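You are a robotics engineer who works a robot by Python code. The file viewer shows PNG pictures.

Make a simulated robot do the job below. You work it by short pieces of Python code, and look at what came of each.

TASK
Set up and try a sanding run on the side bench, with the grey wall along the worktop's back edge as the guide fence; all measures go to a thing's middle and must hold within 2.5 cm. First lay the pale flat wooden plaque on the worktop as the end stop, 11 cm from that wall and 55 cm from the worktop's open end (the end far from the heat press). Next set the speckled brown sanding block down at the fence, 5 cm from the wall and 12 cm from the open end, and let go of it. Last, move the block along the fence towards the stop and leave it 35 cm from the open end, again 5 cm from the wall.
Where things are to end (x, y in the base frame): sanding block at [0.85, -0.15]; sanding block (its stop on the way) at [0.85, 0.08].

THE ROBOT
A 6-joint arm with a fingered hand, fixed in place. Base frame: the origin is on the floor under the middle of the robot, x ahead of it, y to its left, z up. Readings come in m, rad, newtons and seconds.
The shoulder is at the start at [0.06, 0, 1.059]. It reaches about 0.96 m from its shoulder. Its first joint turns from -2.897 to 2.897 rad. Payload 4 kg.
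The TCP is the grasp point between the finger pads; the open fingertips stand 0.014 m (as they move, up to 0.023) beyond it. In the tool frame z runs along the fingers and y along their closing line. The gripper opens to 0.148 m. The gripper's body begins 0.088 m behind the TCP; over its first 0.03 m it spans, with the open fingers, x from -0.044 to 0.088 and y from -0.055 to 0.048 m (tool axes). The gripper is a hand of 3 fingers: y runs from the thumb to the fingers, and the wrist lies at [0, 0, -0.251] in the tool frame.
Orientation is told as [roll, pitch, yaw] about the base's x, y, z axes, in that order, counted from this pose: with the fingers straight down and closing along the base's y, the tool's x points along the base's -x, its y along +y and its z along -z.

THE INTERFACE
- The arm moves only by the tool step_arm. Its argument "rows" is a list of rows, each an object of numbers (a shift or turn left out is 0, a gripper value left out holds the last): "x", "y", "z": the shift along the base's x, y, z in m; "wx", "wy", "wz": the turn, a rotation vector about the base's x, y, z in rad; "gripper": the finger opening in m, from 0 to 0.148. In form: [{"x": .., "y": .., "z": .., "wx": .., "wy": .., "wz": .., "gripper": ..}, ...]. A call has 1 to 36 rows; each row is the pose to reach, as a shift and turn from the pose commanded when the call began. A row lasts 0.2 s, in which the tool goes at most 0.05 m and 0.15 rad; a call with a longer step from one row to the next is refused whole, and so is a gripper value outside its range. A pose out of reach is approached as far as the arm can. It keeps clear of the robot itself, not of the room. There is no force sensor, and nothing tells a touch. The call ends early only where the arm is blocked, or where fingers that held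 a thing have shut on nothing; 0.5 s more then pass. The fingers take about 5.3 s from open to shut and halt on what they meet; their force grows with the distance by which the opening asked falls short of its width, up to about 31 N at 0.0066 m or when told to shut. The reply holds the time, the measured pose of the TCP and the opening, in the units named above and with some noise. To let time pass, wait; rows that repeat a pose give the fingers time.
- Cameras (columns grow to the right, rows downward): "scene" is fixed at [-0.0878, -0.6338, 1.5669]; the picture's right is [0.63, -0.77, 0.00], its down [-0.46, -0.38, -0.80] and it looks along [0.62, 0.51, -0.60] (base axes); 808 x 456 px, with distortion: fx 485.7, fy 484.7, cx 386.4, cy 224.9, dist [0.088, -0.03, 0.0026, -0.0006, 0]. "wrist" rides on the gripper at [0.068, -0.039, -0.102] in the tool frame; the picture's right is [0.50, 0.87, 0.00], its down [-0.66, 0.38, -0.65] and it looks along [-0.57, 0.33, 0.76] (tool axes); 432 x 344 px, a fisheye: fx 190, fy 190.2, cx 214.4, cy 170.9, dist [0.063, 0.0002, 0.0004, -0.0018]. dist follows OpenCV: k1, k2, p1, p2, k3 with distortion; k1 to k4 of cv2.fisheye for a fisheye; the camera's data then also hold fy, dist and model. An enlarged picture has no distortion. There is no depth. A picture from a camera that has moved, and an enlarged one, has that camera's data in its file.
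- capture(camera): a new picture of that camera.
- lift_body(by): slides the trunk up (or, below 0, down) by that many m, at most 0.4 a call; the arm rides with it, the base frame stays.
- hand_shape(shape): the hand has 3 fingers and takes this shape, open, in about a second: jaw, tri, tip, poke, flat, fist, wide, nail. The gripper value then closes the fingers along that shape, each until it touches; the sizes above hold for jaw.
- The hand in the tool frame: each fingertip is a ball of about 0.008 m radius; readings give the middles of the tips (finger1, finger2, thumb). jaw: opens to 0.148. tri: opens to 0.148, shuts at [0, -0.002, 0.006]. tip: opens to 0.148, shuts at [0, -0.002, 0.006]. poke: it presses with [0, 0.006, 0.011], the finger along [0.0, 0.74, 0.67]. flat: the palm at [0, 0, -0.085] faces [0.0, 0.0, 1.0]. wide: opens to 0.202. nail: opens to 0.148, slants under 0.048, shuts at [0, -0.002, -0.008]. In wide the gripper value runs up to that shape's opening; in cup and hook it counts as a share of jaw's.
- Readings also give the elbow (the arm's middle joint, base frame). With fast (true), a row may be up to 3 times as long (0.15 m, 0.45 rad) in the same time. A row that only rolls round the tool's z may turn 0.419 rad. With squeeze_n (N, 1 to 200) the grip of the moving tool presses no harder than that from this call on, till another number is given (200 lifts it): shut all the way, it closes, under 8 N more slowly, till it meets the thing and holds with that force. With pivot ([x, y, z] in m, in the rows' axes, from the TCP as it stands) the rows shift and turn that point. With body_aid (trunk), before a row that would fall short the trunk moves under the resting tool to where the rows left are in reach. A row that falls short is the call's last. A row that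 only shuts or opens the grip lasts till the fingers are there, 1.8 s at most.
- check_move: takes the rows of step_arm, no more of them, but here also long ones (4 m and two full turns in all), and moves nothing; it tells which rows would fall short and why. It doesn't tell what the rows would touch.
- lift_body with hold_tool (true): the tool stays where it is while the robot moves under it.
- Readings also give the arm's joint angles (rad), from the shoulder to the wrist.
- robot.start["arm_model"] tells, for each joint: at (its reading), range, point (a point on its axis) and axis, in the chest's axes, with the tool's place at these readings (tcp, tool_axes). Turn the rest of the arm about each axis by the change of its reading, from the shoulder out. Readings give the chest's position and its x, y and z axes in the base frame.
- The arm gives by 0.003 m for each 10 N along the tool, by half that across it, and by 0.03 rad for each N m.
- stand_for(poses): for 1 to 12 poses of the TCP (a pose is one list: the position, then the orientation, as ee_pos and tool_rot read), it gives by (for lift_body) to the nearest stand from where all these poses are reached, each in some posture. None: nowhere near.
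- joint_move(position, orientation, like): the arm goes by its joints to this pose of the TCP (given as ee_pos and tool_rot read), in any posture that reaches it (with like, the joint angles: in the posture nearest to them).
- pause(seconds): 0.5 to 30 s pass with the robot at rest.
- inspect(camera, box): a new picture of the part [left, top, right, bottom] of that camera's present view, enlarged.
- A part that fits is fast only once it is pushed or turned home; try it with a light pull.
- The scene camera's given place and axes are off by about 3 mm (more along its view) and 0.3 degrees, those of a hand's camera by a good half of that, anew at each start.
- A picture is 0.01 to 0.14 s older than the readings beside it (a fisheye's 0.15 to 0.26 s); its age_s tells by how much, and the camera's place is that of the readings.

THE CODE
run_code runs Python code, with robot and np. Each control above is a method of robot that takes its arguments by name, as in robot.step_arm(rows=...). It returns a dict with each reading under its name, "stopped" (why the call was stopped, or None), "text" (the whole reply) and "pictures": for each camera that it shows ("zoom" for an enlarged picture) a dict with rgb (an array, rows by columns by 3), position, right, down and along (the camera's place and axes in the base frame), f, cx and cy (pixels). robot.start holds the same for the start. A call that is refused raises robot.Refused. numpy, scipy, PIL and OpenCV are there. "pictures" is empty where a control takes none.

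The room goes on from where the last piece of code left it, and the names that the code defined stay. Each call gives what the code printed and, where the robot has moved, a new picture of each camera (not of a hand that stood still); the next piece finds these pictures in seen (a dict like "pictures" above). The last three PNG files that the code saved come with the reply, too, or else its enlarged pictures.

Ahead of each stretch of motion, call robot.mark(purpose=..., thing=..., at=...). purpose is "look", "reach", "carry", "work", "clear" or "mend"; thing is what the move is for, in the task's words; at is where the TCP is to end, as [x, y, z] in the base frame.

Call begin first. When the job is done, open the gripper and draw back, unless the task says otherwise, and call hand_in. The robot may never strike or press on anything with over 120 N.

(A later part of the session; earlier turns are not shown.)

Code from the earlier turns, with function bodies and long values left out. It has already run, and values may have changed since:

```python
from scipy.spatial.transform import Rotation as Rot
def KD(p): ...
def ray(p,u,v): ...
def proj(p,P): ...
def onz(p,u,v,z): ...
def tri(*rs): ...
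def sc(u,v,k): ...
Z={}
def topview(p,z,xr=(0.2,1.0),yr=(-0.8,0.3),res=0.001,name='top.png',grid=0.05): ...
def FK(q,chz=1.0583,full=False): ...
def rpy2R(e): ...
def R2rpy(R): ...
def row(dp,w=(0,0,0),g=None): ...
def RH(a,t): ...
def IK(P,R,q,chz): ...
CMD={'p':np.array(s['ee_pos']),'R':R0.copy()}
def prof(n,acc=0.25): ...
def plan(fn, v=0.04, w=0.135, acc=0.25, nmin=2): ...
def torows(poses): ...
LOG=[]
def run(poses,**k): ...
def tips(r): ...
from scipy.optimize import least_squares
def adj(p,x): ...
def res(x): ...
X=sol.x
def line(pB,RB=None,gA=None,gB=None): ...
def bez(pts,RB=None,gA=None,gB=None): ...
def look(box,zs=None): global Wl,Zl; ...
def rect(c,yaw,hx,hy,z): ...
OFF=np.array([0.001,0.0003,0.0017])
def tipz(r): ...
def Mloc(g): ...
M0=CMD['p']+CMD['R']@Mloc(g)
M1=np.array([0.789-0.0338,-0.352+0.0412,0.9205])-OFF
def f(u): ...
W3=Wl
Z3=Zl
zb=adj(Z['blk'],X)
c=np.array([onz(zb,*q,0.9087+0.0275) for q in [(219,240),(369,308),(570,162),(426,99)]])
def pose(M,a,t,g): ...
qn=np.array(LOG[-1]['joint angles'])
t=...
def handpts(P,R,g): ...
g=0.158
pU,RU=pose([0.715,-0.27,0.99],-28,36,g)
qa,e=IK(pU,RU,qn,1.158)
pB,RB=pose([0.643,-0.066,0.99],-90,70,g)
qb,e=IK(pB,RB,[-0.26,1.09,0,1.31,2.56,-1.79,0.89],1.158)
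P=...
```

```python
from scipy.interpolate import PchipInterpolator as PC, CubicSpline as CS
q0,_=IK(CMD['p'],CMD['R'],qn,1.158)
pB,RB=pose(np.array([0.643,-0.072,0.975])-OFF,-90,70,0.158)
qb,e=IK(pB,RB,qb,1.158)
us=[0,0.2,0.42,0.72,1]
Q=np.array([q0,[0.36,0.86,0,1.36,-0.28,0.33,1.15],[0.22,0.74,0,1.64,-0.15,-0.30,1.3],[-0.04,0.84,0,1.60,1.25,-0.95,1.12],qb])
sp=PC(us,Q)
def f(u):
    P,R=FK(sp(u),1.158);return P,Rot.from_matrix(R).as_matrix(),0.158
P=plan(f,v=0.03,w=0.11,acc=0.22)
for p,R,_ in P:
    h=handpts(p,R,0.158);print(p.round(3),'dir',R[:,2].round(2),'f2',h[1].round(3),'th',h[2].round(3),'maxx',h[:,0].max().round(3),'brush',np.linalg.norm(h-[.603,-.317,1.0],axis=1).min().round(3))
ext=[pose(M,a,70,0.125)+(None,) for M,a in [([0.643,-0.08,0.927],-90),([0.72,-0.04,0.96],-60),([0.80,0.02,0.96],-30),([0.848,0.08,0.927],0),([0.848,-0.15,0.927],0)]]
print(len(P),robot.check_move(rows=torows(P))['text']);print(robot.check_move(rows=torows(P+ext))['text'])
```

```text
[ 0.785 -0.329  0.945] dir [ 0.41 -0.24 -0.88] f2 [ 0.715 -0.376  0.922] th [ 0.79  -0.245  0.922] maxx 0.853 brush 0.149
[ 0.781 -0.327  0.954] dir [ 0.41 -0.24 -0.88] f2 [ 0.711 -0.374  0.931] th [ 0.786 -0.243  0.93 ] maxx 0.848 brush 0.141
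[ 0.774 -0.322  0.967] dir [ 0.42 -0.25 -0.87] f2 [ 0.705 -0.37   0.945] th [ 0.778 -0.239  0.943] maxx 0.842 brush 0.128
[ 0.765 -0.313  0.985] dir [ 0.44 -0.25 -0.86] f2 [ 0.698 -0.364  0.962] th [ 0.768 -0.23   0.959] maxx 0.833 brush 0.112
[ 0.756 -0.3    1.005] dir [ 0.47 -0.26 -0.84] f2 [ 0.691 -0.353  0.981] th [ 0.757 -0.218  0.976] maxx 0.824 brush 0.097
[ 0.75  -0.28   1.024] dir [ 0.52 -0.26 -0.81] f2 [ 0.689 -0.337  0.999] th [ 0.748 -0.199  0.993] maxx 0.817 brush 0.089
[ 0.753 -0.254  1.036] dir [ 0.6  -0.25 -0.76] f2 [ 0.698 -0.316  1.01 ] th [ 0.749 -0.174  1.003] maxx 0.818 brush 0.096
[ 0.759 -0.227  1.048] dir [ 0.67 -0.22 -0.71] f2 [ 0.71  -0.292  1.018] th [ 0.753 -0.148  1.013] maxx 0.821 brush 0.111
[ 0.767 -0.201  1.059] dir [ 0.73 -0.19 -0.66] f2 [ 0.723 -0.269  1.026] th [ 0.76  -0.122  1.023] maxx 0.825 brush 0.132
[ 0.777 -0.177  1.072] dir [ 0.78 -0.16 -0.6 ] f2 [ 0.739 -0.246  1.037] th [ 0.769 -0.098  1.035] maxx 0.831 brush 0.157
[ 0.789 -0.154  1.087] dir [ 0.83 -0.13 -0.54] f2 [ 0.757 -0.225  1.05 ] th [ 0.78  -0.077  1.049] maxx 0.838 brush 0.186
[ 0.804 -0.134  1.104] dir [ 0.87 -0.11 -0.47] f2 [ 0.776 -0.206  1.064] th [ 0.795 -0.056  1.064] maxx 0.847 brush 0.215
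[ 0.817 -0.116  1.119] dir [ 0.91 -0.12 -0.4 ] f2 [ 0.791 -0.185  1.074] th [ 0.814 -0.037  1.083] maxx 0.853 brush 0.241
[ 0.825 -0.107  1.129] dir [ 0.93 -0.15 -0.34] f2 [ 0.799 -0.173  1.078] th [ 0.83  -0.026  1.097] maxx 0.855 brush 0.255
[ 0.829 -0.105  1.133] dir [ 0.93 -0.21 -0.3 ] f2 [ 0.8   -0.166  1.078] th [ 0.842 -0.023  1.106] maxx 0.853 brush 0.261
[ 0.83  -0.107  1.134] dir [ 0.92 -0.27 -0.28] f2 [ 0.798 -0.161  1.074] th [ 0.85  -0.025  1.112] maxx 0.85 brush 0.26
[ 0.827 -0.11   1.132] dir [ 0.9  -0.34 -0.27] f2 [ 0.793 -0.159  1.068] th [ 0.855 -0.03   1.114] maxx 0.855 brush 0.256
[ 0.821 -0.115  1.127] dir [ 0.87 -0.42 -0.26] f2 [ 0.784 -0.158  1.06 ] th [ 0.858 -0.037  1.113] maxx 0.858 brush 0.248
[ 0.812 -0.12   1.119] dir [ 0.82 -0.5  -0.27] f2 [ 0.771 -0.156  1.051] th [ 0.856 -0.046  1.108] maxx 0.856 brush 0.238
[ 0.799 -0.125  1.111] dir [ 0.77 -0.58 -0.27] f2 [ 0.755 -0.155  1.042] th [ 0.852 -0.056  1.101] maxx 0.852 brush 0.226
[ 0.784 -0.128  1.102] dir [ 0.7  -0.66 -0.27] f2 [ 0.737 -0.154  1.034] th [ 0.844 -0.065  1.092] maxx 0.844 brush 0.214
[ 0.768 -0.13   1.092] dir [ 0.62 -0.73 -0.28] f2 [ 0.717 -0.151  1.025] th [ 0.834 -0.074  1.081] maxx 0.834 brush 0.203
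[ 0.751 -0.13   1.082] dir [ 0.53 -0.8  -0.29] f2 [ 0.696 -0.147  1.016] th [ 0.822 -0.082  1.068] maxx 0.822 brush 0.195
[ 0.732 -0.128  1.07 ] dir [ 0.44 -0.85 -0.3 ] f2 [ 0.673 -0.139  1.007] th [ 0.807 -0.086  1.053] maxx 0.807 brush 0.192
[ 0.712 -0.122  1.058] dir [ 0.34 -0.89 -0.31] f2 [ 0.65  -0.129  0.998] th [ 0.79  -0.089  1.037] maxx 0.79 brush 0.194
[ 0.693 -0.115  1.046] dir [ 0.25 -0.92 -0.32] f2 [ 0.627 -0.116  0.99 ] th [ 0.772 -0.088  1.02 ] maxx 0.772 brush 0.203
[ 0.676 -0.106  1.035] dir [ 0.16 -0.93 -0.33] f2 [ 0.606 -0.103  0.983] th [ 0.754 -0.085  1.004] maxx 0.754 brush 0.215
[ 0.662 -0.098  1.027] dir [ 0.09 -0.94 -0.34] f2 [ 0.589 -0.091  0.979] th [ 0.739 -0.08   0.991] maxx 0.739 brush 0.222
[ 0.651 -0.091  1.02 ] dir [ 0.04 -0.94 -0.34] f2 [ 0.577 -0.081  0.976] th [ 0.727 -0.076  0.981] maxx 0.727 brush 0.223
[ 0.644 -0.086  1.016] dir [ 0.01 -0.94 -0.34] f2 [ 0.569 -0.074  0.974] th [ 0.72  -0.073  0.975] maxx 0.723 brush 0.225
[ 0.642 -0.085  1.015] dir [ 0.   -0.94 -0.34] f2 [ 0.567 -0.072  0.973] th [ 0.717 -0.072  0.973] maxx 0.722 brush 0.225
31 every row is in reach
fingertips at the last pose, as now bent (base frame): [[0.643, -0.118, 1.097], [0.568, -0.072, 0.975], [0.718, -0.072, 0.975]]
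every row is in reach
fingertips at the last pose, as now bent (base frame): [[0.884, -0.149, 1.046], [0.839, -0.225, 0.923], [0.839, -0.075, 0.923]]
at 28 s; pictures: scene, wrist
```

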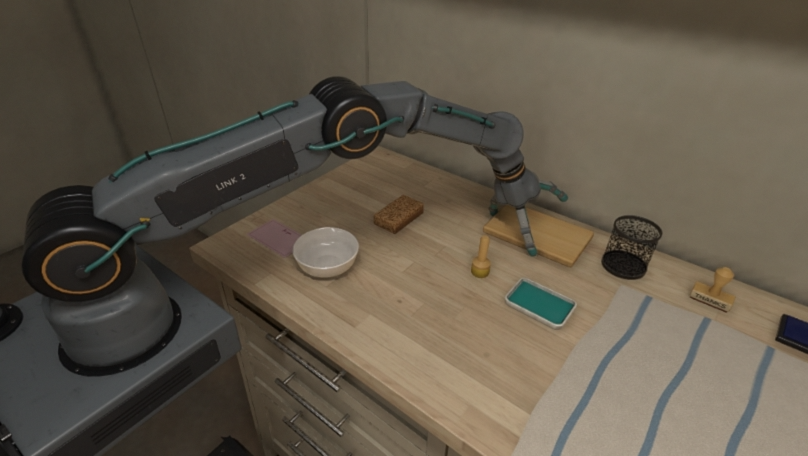

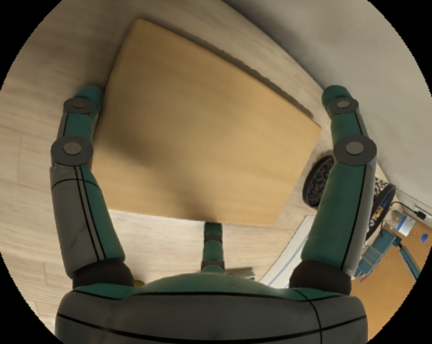

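```python
B=bez([CMD['p']+[-0.03,0.025,0.10],[0.70,-0.20,1.10],pB+[0.005,-0.01,0.07],pB])
Qw=np.array([q0[4:],[-0.28,0.33,1.15],[-0.15,-0.30,1.3],[1.25,-0.95,1.16],qb[4:]]);spw=PC([0,0.18,0.38,0.70,1],Qw)
qs=[];q=q0.copy();UU=np.linspace(0,1,41)
for u in UU:
    q[4:]=spw(u);tp=B(u)[0]
    def rs(x):
        d=q.copy();d[[0,1,3]]=x;return FK(d,1.158)[0]-tp
    q[[0,1,3]]=least_squares(rs,q[[0,1,3]]).x;qs.append(q.copy())
sp=CS(UU,np.array(qs))
def f(u):
    P,R=FK(sp(u),1.158);return P,Rot.from_matrix(R).as_matrix(),0.158
P=plan(f,v=0.03,w=0.125,acc=0.22)
for p,R,_ in P:
    h=handpts(p,R,0.158);print(p.round(3),'dir',R[:,2].round(2),'f2',h[1].round(3),'th',h[2].round(3),'maxx',h[:,0].max().round(3),'brush',np.linalg.norm(h-[.603,-.317,1.0],axis=1).min().round(3))
print(len(P),robot.check_move(rows=torows(P))['text']);print(robot.check_move(rows=torows(P+ext))['text'])
print('control, direct way:',robot.check_move(rows=torows([(pU,RU,None),P[-1]]+ext))['text'])
```

```text
[ 0.785 -0.328  0.946] dir [ 0.41 -0.24 -0.88] f2 [ 0.715 -0.376  0.924] th [ 0.79  -0.245  0.923] maxx 0.853 brush 0.148
[ 0.78  -0.324  0.96 ] dir [ 0.43 -0.25 -0.87] f2 [ 0.712 -0.373  0.937] th [ 0.785 -0.241  0.934] maxx 0.848 brush 0.138
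[ 0.773 -0.315  0.979] dir [ 0.47 -0.27 -0.84] f2 [ 0.707 -0.367  0.955] th [ 0.775 -0.233  0.951] maxx 0.84 brush 0.124
[ 0.763 -0.301  1.   ] dir [ 0.52 -0.28 -0.81] f2 [ 0.701 -0.357  0.976] th [ 0.763 -0.22   0.969] maxx 0.829 brush 0.108
[ 0.751 -0.283  1.021] dir [ 0.6  -0.27 -0.75] f2 [ 0.694 -0.343  0.993] th [ 0.749 -0.203  0.987] maxx 0.814 brush 0.095
[ 0.738 -0.263  1.038] dir [ 0.69 -0.25 -0.68] f2 [ 0.687 -0.325  1.006] th [ 0.736 -0.183  1.003] maxx 0.796 brush 0.084
[ 0.724 -0.24   1.052] dir [ 0.76 -0.23 -0.61] f2 [ 0.679 -0.305  1.015] th [ 0.723 -0.16   1.016] maxx 0.777 brush 0.079
[ 0.711 -0.216  1.062] dir [ 0.8  -0.24 -0.55] f2 [ 0.667 -0.278  1.02 ] th [ 0.715 -0.135  1.029] maxx 0.757 brush 0.077
[ 0.701 -0.197  1.067] dir [ 0.8  -0.29 -0.52] f2 [ 0.653 -0.252  1.02 ] th [ 0.715 -0.116  1.039] maxx 0.741 brush 0.084
[ 0.692 -0.182  1.07 ] dir [ 0.79 -0.35 -0.5 ] f2 [ 0.641 -0.229  1.018] th [ 0.716 -0.101  1.045] maxx 0.726 brush 0.097
[ 0.684 -0.167  1.071] dir [ 0.76 -0.43 -0.48] f2 [ 0.63  -0.207  1.016] th [ 0.718 -0.089  1.05 ] maxx 0.718 brush 0.114
[ 0.676 -0.152  1.07 ] dir [ 0.72 -0.51 -0.47] f2 [ 0.62  -0.185  1.013] th [ 0.72  -0.079  1.051] maxx 0.72 brush 0.134
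[ 0.668 -0.135  1.067] dir [ 0.66 -0.61 -0.44] f2 [ 0.608 -0.163  1.01 ] th [ 0.72  -0.069  1.047] maxx 0.72 brush 0.155
[ 0.66  -0.12   1.062] dir [ 0.58 -0.7  -0.41] f2 [ 0.598 -0.144  1.006] th [ 0.719 -0.061  1.038] maxx 0.719 brush 0.173
[ 0.654 -0.109  1.055] dir [ 0.5  -0.78 -0.37] f2 [ 0.588 -0.128  1.001] th [ 0.719 -0.058  1.027] maxx 0.719 brush 0.189
[ 0.65  -0.1    1.047] dir [ 0.4  -0.85 -0.35] f2 [ 0.581 -0.114  0.996] th [ 0.719 -0.058  1.015] maxx 0.719 brush 0.204
[ 0.646 -0.093  1.038] dir [ 0.28 -0.9  -0.33] f2 [ 0.574 -0.101  0.99 ] th [ 0.719 -0.06   1.003] maxx 0.719 brush 0.218
[ 0.644 -0.088  1.029] dir [ 0.17 -0.93 -0.32] f2 [ 0.57  -0.089  0.983] th [ 0.719 -0.064  0.992] maxx 0.719 brush 0.23
[ 0.643 -0.086  1.022] dir [ 0.08 -0.94 -0.33] f2 [ 0.568 -0.08   0.978] th [ 0.718 -0.068  0.982] maxx 0.718 brush 0.228
[ 0.642 -0.085  1.017] dir [ 0.02 -0.94 -0.34] f2 [ 0.567 -0.074  0.974] th [ 0.718 -0.071  0.976] maxx 0.72 brush 0.226
[ 0.642 -0.085  1.015] dir [ 0.   -0.94 -0.34] f2 [ 0.567 -0.072  0.973] th [ 0.717 -0.072  0.973] maxx 0.722 brush 0.225
21 every row is in reach
fingertips at the last pose, as now bent (base frame): [[0.643, -0.118, 1.097], [0.568, -0.072, 0.975], [0.718, -0.072, 0.975]]
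every row is in reach
fingertips at the last pose, as now bent (base frame): [[0.884, -0.149, 1.046], [0.839, -0.225, 0.923], [0.839, -0.075, 0.923]]
control, direct way: would fall short: row 4, 5, 6, 7 (row 4: joint 6 at its end (1 is at the shoulder); short by 0.056 m and 0.332 rad; another posture of the arm reaches the last pose; with body_aid the robot looks for a place from which the rows are in reach)
fingertips at the last pose, as now bent (base frame): [[0.884, -0.149, 1.046], [0.839, -0.225, 0.923], [0.839, -0.075, 0.923]]
at 28 s; pictures: scene, wrist
```

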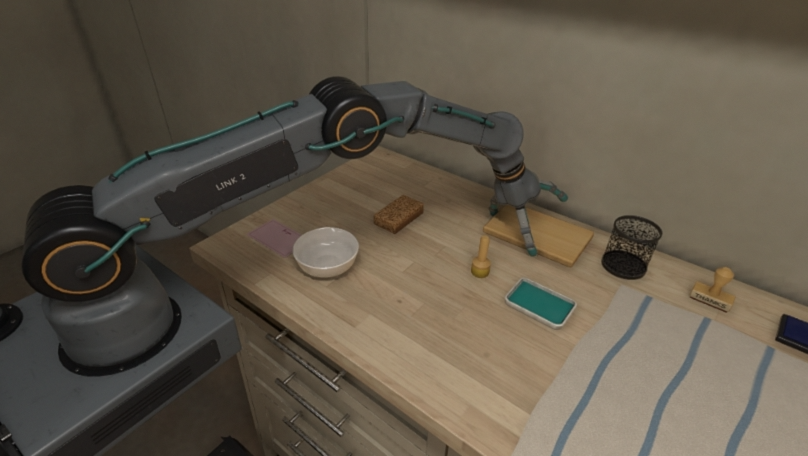

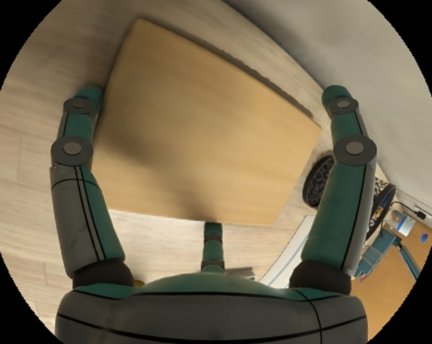

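```python
robot.mark(purpose='reach',thing='sanding block',at=pose([0.643,-0.08,0.926],-90,70,0.125)[0].tolist())
r=run([(p,R,0.158 if i<4 else 0.15) for i,(p,R,_) in enumerate(P)])
look([290,120,490,260],rect([0.6425,-0.0795],0,0.0535,0.030,0.937))
```

```text
21 rows
t: 32.7
ee_pos: [0.6426, -0.0839, 1.0177]
tool_rot: [0.951, 0.953, 2.614]
grip_width: 0.1483
shape: wide
fingertips: [[0.0716, 0.0421, 0.0058], [-0.0721, 0.0425, 0.005], [0.0001, -0.083, 0.0054]]
joint angles: [-0.255, 1.082, 0.0, 1.325, 2.543, -1.784, 0.89]
elbow: [0.4133, 0.0914, 1.3075]
joints allow a turn about the tool's z of: [2.094, -3.84]
trunk travel left (down, up): [-0.589, 0.001]
chest position: [0.0011, 0.0012, 1.1587]
chest axes: [[1.0, 0.0, -0.0009], [0.0, 1.0, -0.0007], [0.0009, 0.0007, 1.0]]
tips [[ 0.642  -0.1173  1.094 ]
 [ 0.5697 -0.0747  0.9773]
 [ 0.7145 -0.0751  0.9768]]
at 33 s; pictures: scene, wrist, wrist.png, h1.png
```

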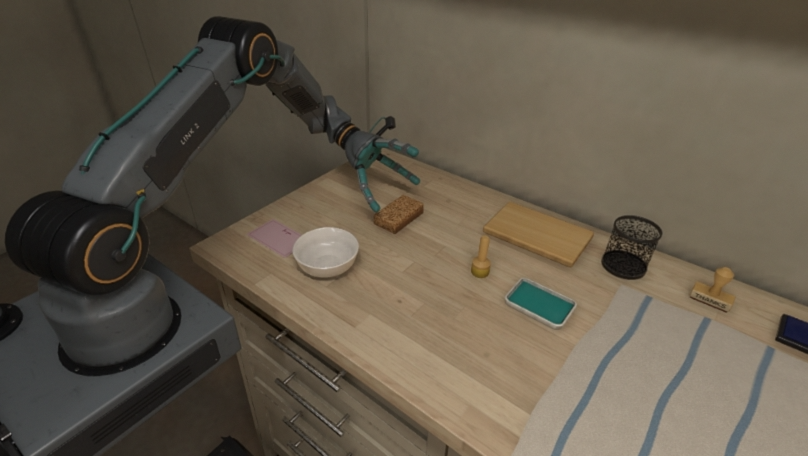

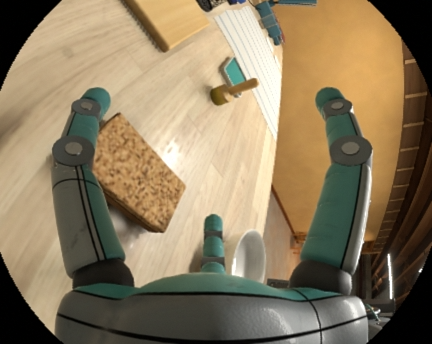

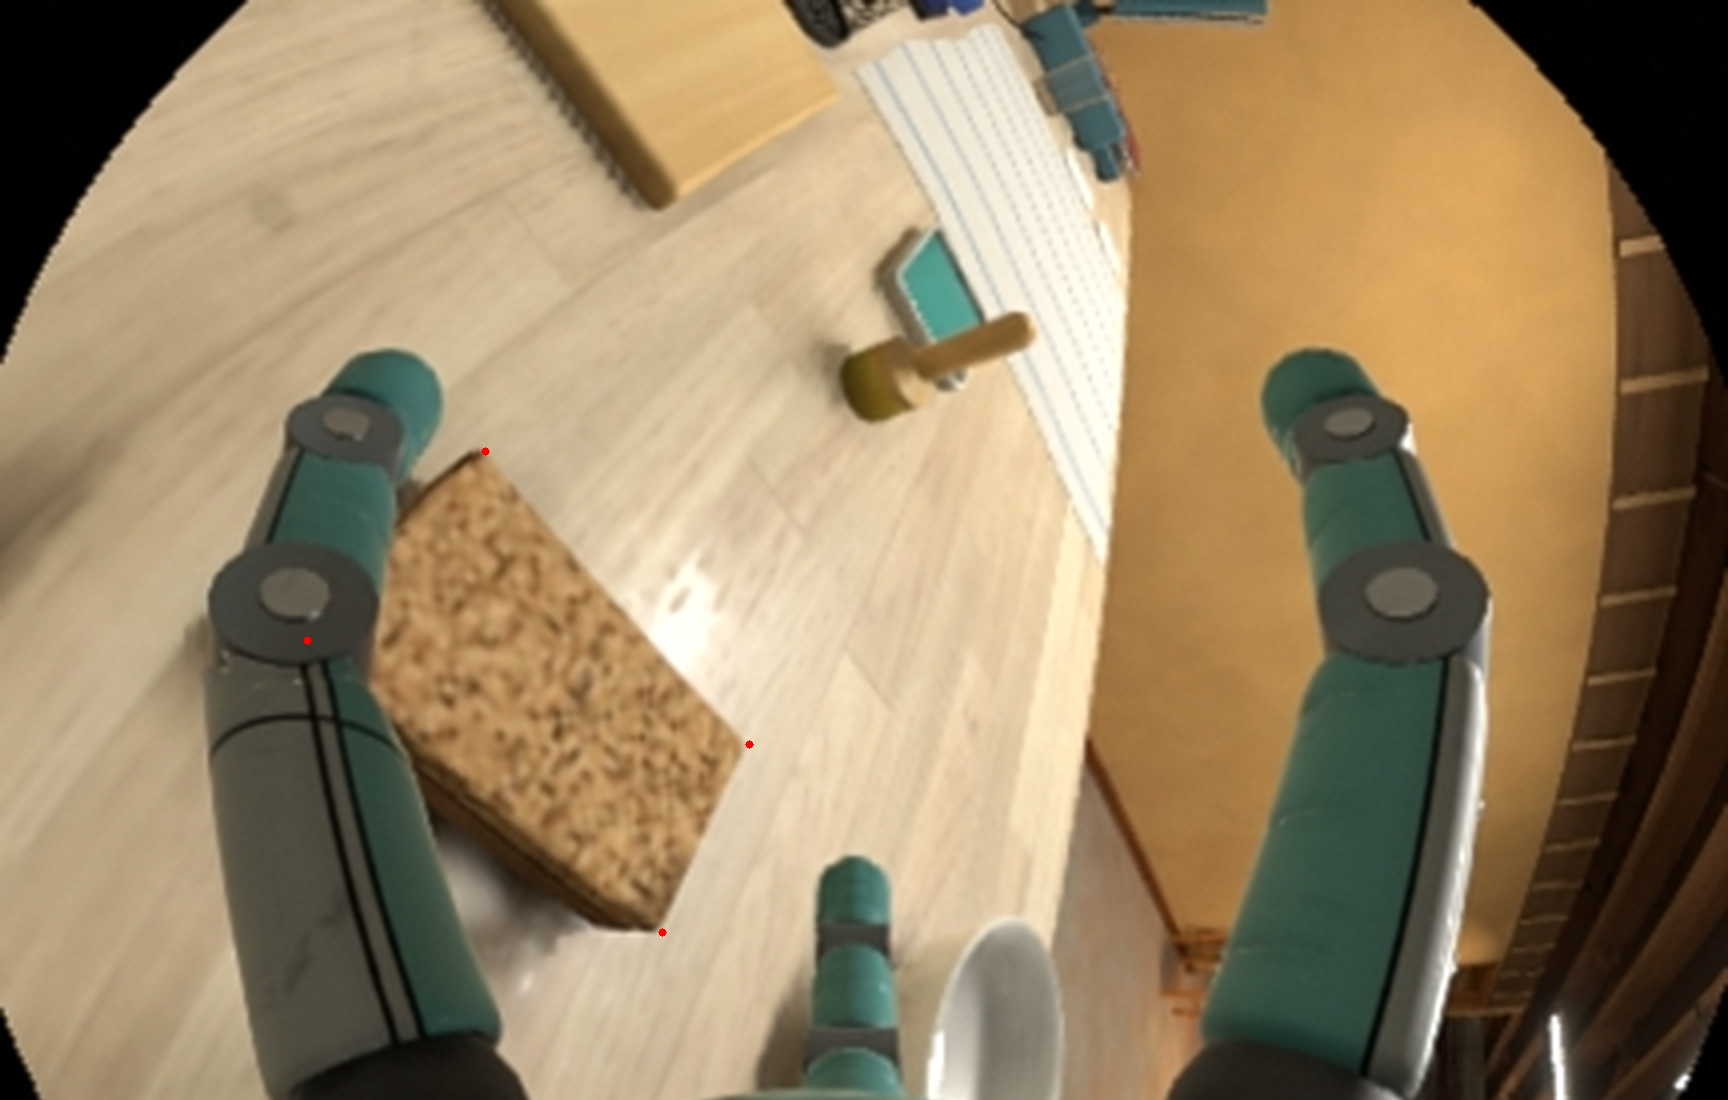

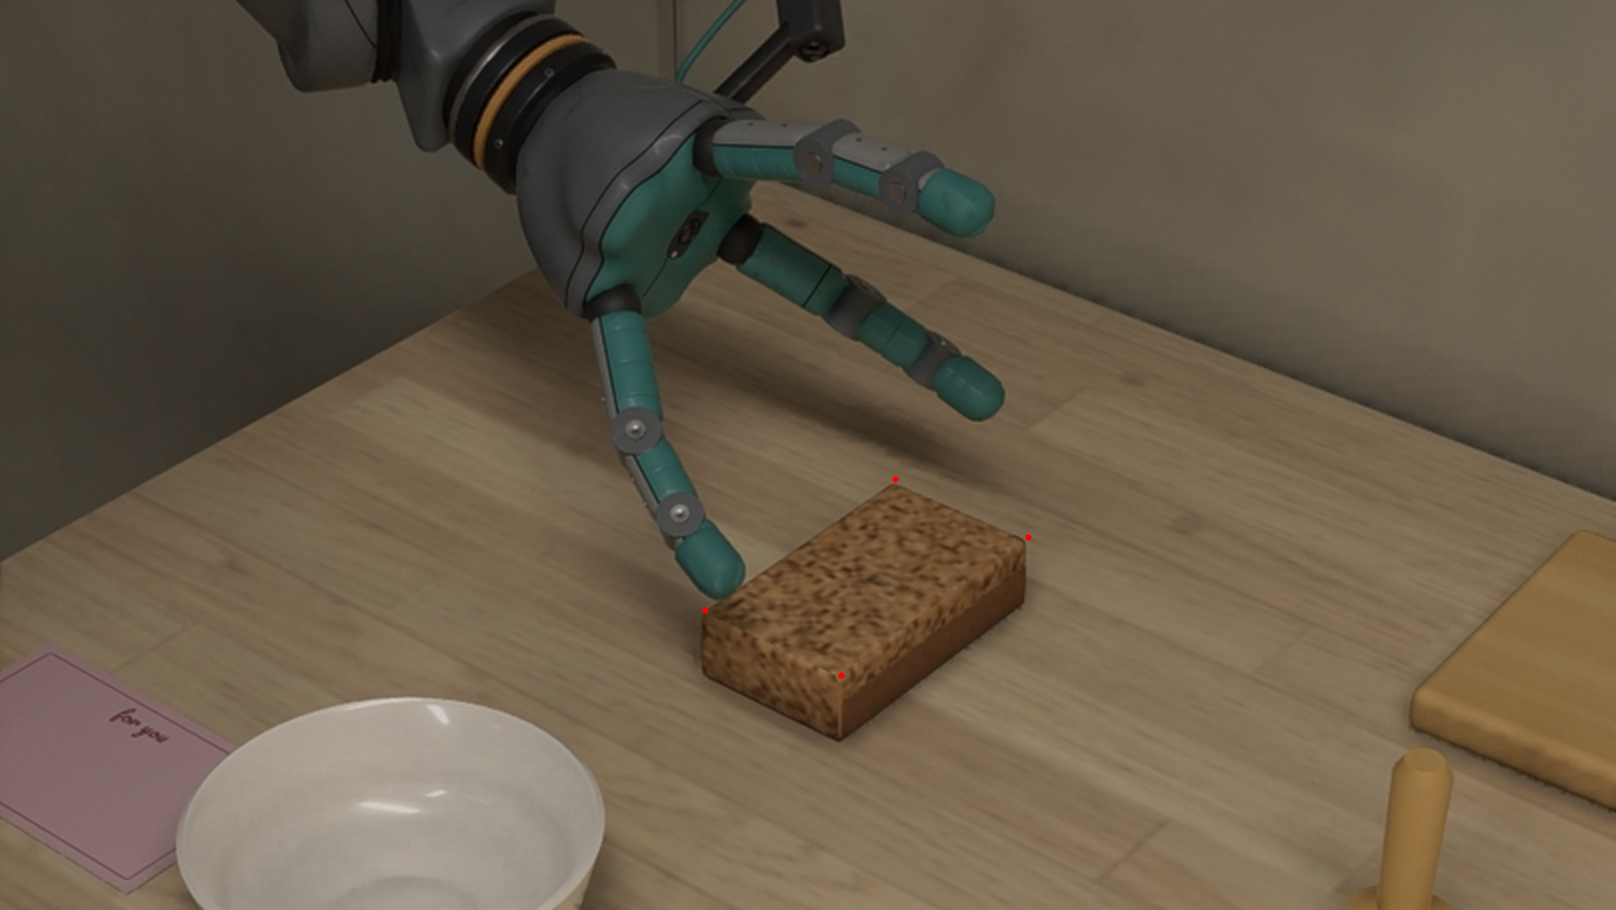

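```python
OFF=np.array([0.0004,0.0003,0.002])
pG,RG=pose(np.array([0.6425,-0.0795,0.9255])-OFF,-90,75,0.124)
r=run(plan(line(pG,RG,0.15,0.144),v=0.016,acc=0.33))
look([290,120,490,260],rect([0.6425,-0.0795],0,0.0535,0.030,0.937))
```

```text
5 rows
t: 34.2
ee_pos: [0.6433, -0.0789, 0.9617]
tool_rot: [1.076, 0.993, 2.714]
grip_width: 0.1447
shape: wide
fingertips: [[0.0682, 0.04, 0.0068], [-0.068, 0.0406, 0.0057], [-0.0001, -0.0808, 0.0059]]
joint angles: [-0.272, 1.239, 0.0, 1.239, 2.532, -1.848, 1.0]
elbow: [0.4302, 0.1054, 1.2523]
joints allow a turn about the tool's z of: [1.92, -4.014]
trunk travel left (down, up): [-0.589, 0.001]
chest position: [0.0011, 0.0012, 1.1587]
chest axes: [[1.0, 0.0, -0.0009], [0.0, 1.0, -0.0007], [0.0009, 0.0007, 1.0]]
tips [[ 0.6425 -0.106   1.0363]
 [ 0.5743 -0.0741  0.9228]
 [ 0.7133 -0.0744  0.9212]]
at 34 s; pictures: scene, wrist, wrist.png, h1.png
```

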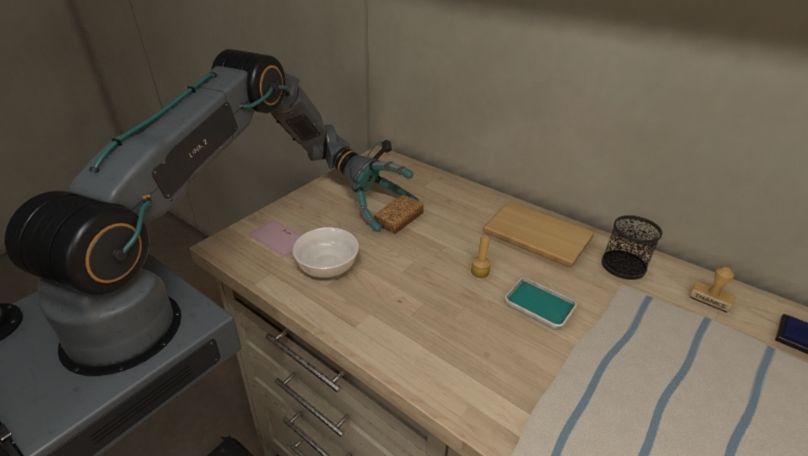

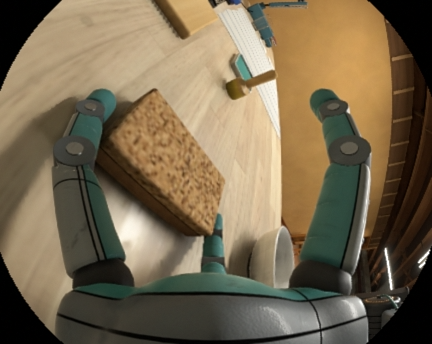

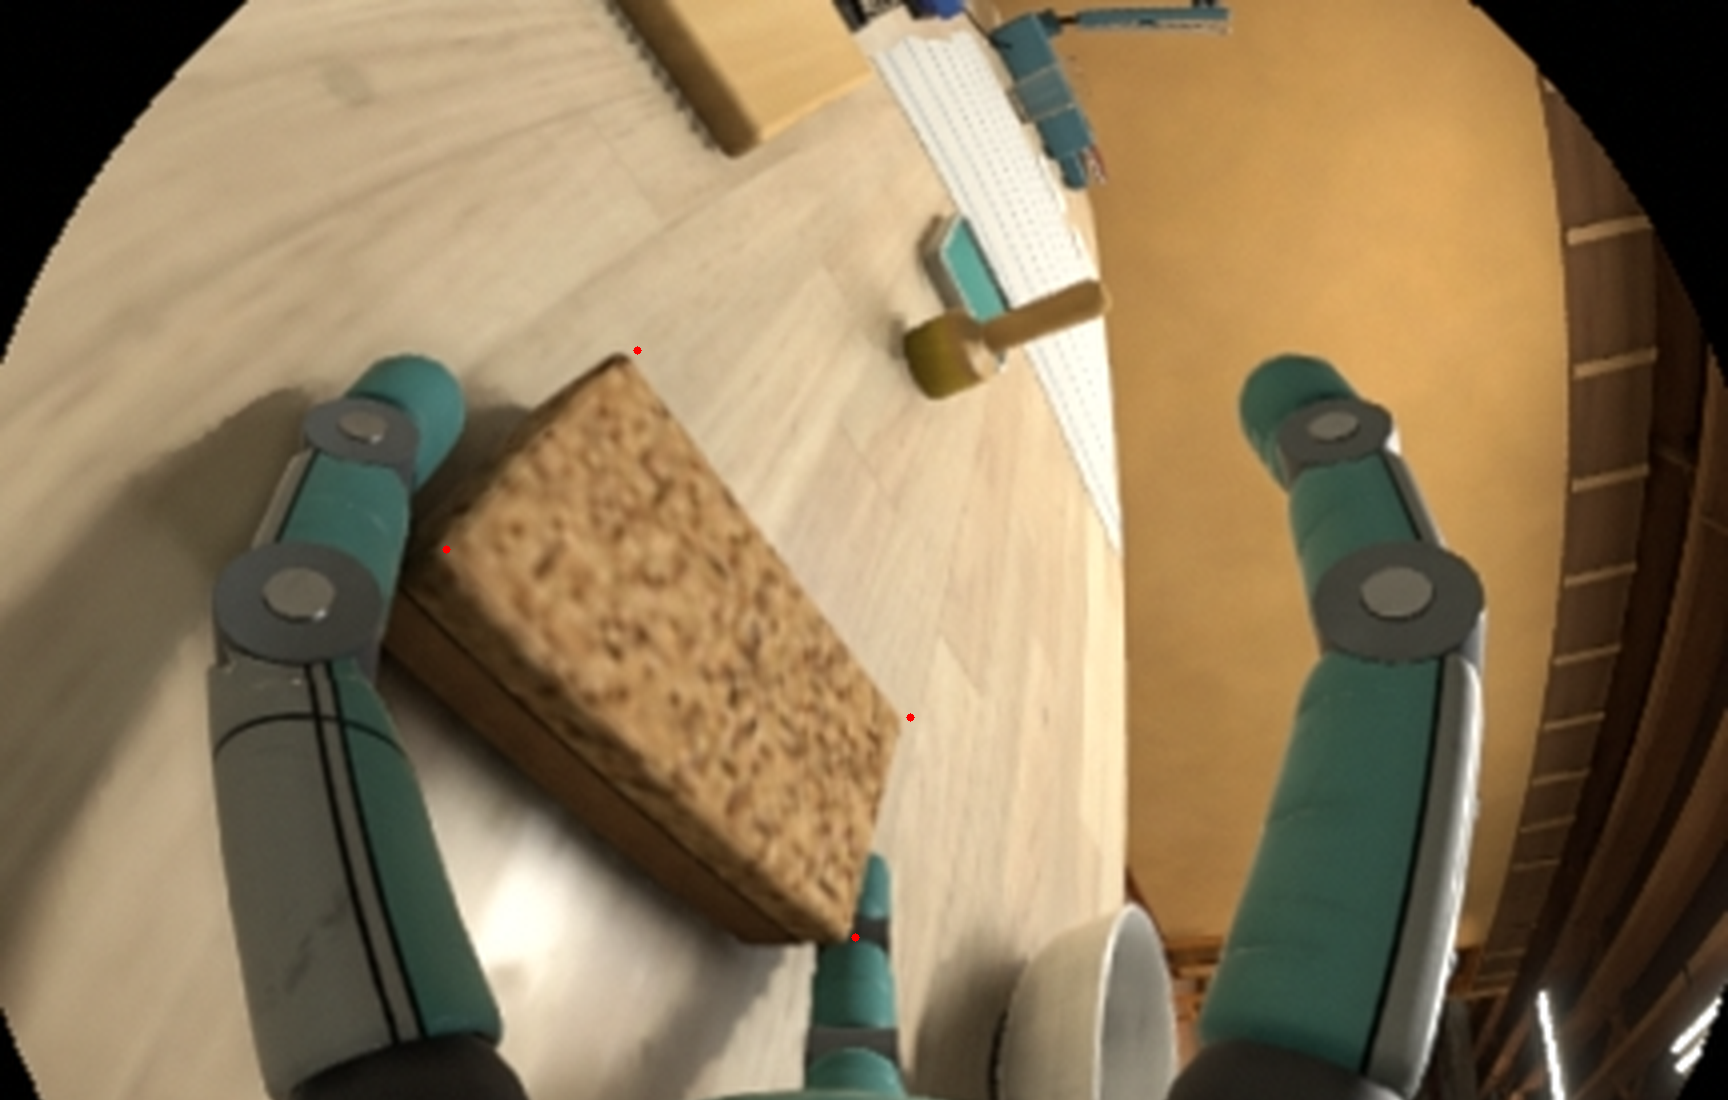

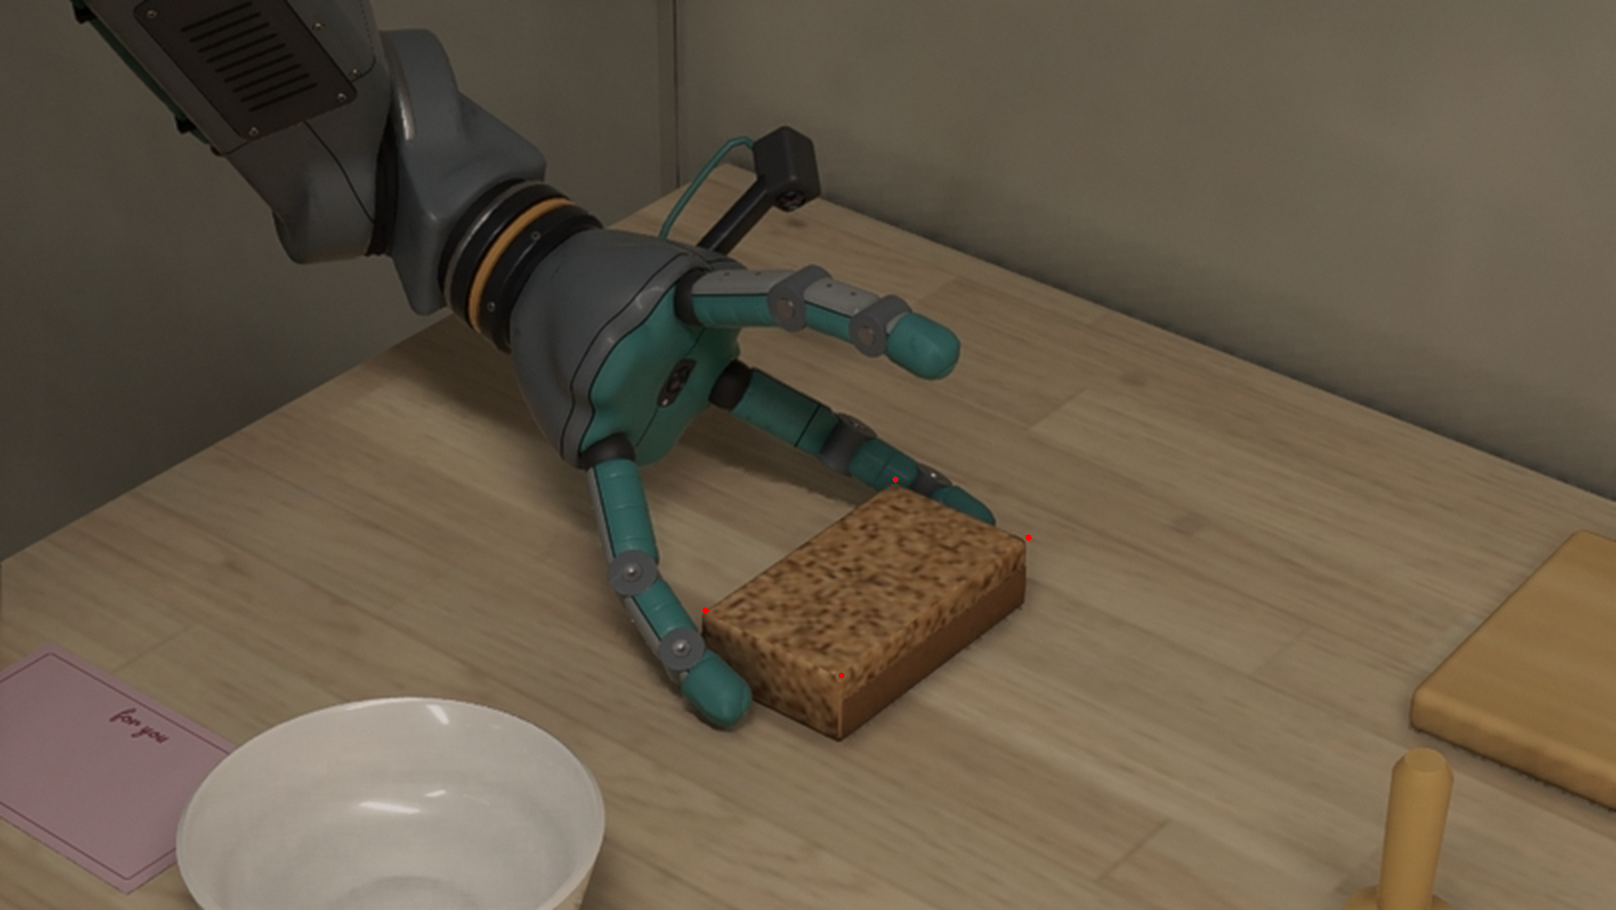

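```python
r=run([(pG,RG,0.113)],squeeze_n=14)
print(tips(r))
if r['stopped'] is None and np.linalg.norm(tips(r)[1]-tips(r)[2])>0.116:
    robot.mark(purpose='carry',thing='sanding block',at=pose([0.848,0.079,0.9255],0,75,0.124)[0].tolist())
    r=run(plan(line(pG+[0.002,0.002,0.018]),v=0.008,acc=0.3))
look([290,120,490,260],rect([0.6445,-0.0775],0,0.0535,0.030,0.955))
```

```text
1 rows
t: 35.7
ee_pos: [0.6432, -0.0788, 0.9614]
tool_rot: [1.075, 0.991, 2.714]
grip_width: 0.1037
shape: wide
fingertips: [[0.0401, 0.0222, 0.0076], [-0.058, 0.0389, 0.0059], [-0.001, -0.0693, 0.0055]]
joint angles: [-0.272, 1.239, 0.0, 1.239, 2.531, -1.847, 1.0]
elbow: [0.4302, 0.1054, 1.2523]
joints allow a turn about the tool's z of: [1.92, -4.014]
trunk travel left (down, up): [-0.589, 0.001]
chest position: [0.0011, 0.0012, 1.1587]
chest axes: [[1.0, 0.0, -0.001], [0.0, 1.0, -0.0007], [0.001, 0.0007, 1.0]]
[[ 0.6439 -0.0981  1.0037]
 [ 0.5805 -0.0763  0.9301]
 [ 0.7028 -0.075   0.9257]]
3 rows
t: 36.9
ee_pos: [0.644, -0.0759, 0.9799]
tool_rot: [1.075, 0.991, 2.714]
grip_width: 0.1079
shape: wide
fingertips: [[0.0445, 0.0265, 0.0072], [-0.06, 0.0367, 0.0051], [-0.001, -0.0693, 0.0055]]
joint angles: [-0.274, 1.206, 0.0, 1.25, 2.541, -1.861, 0.984]
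elbow: [0.424, 0.1029, 1.2601]
joints allow a turn about the tool's z of: [1.92, -3.84]
trunk travel left (down, up): [-0.589, 0.001]
chest position: [0.0011, 0.0012, 1.1587]
chest axes: [[1.0, 0.0, -0.001], [0.0, 1.0, -0.0007], [0.001, 0.0007, 1.0]]
tips [[ 0.6432 -0.0963  1.028 ]
 [ 0.5823 -0.0719  0.9461]
 [ 0.7036 -0.0721  0.9442]]
at 37 s; pictures: scene, wrist, wrist.png, h1.png
```

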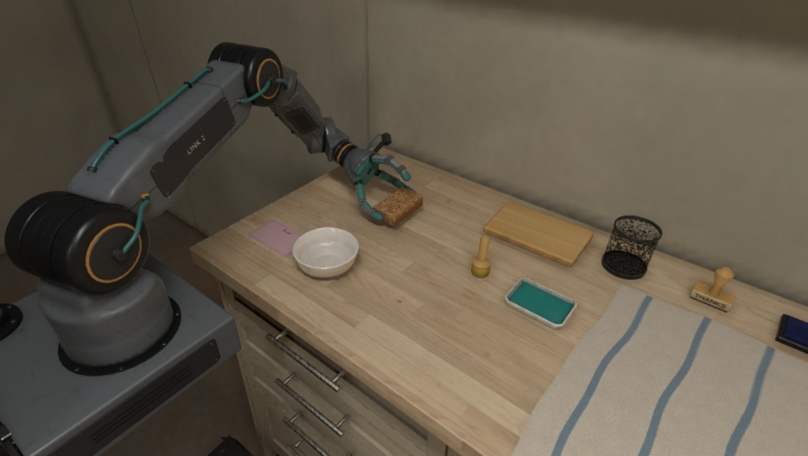

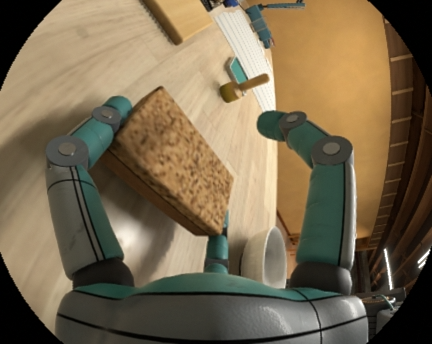

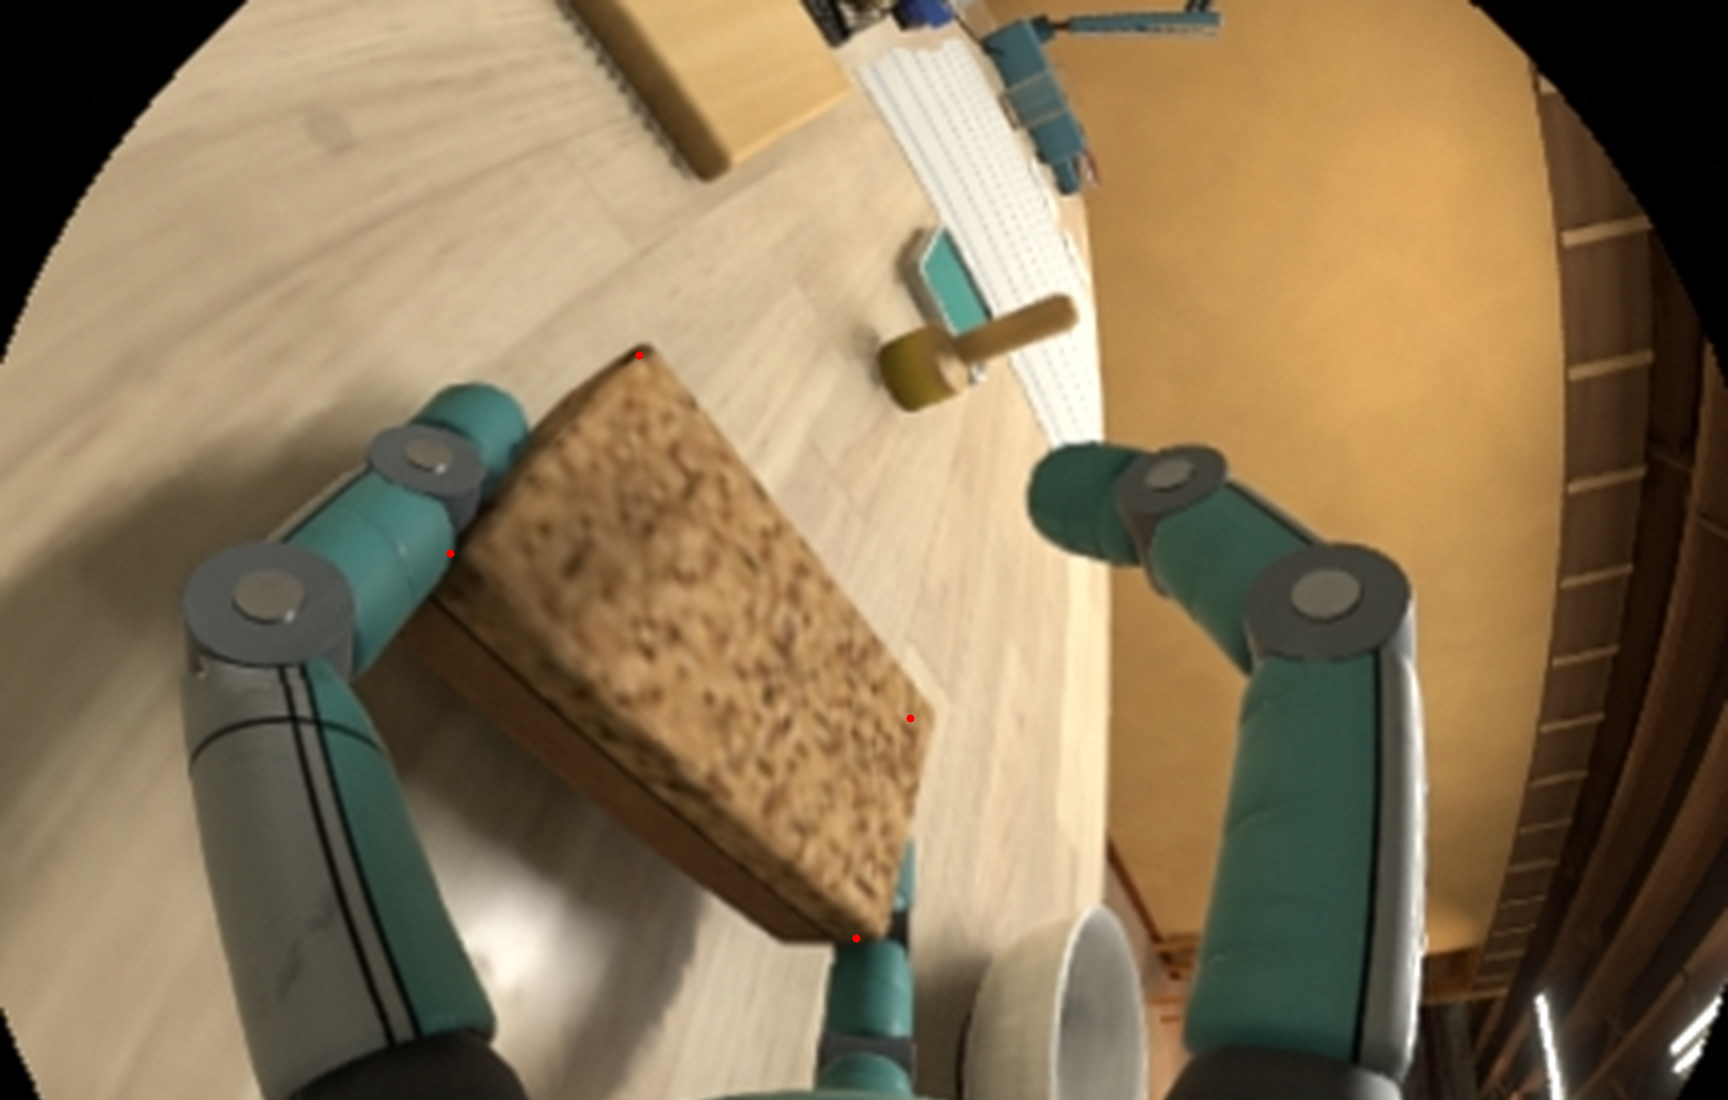

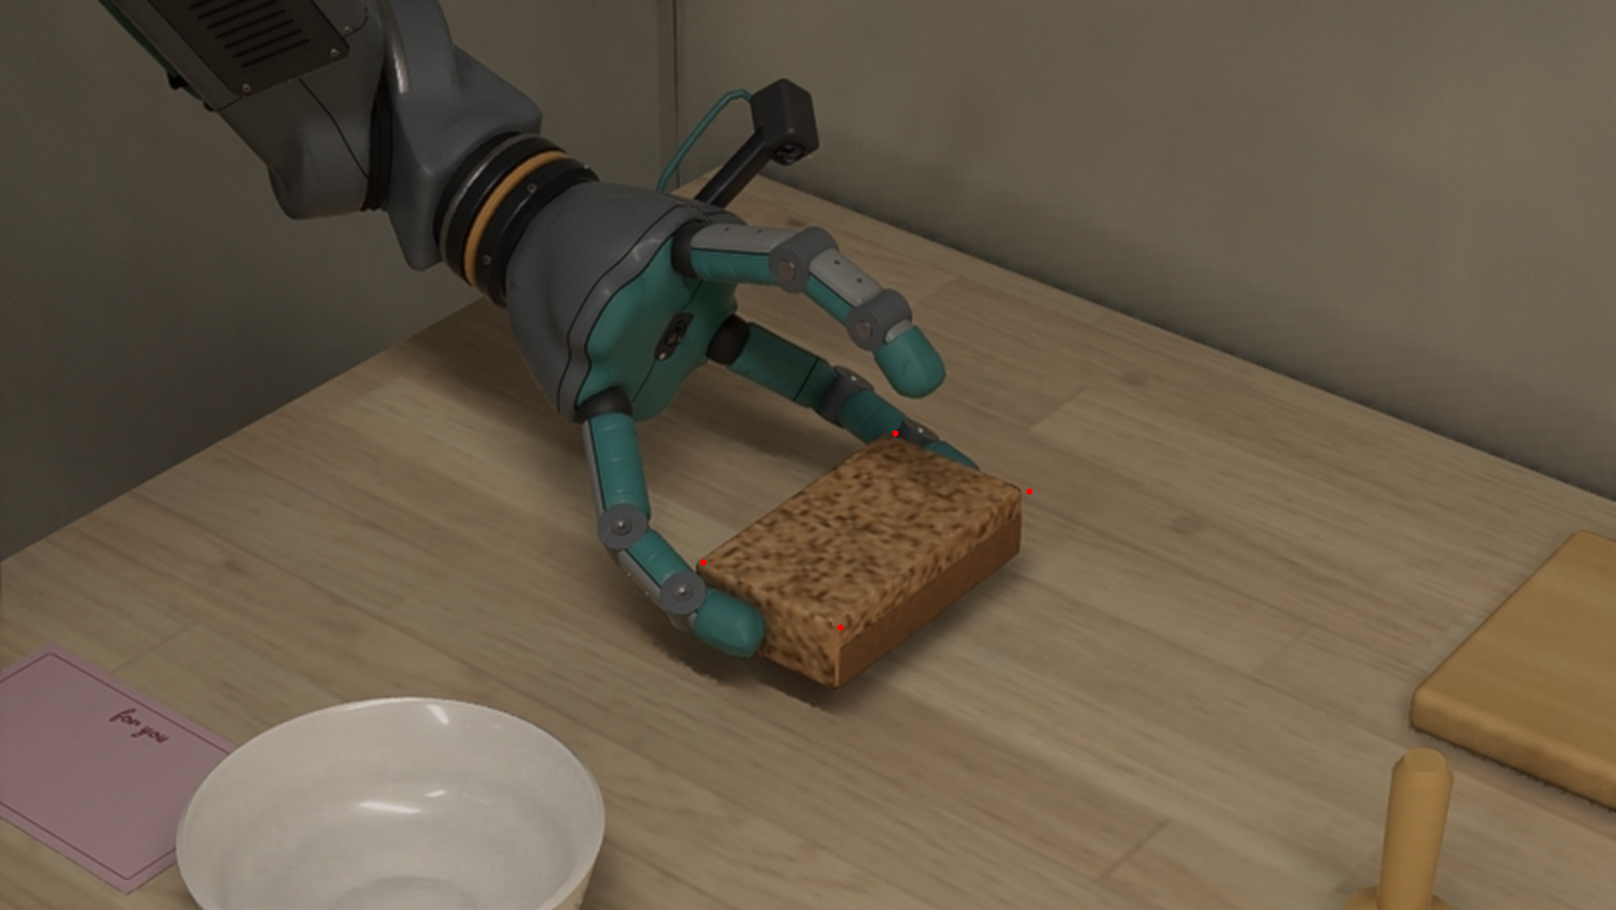

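```python
pS=np.array([0.8458,0.0795,pG[2]-0.001]);p=CMD['p']
B=bez([p+[0.04,0.02,0.02],pS+[-0.03,-0.04,0.04],pS+[0,0,0.04],pS])
def f(u):
    w=np.clip(u/0.9,0,1);w=0.5*(w*w*(3-2*w))+0.5*np.sin(w*np.pi/2)
    return B(u)[0],RH(-90+90*w,75),0.10
P=plan(f,v=0.022,w=0.11,acc=0.28)
print(max(handpts(p,R,0.125)[:,0].max() for p,R,_ in P))
t=robot.check_move(rows=torows(P))['text'];print(t)
if t.startswith('every'):
    r=run(P)
    look([320,100,500,230],rect([0.848,0.079],90,0.0535,0.030,0.937))
```

```text
0.8738561702989602
every row is in reach
fingertips at the last pose, as now bent (base frame): [[0.866, 0.08, 1.009], [0.842, 0.018, 0.927], [0.843, 0.139, 0.926]]
20 rows
t: 41.6
ee_pos: [0.8458, 0.0798, 0.9611]
tool_rot: [1.078, 0.993, -1.99]
grip_width: 0.1068
shape: wide
fingertips: [[0.0456, 0.027, 0.0068], [-0.06, 0.0367, 0.0051], [0.0003, -0.0686, 0.0048]]
joint angles: [-0.143, 1.143, 0.0, 1.525, 0.44, -0.983, 1.227]
elbow: [0.429, 0.0531, 1.2872]
joints allow a turn about the tool's z of: [1.745, -4.189]
trunk travel left (down, up): [-0.589, 0.001]
chest position: [0.0011, 0.0011, 1.1587]
chest axes: [[1.0, 0.0, -0.001], [0.0, 1.0, -0.0006], [0.001, 0.0006, 1.0]]
tips [[0.8661 0.0792 1.0105]
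 [0.8422 0.0181 0.9272]
 [0.8415 0.1394 0.9271]]
at 42 s; pictures: scene, wrist, wrist.png, h1.png
```

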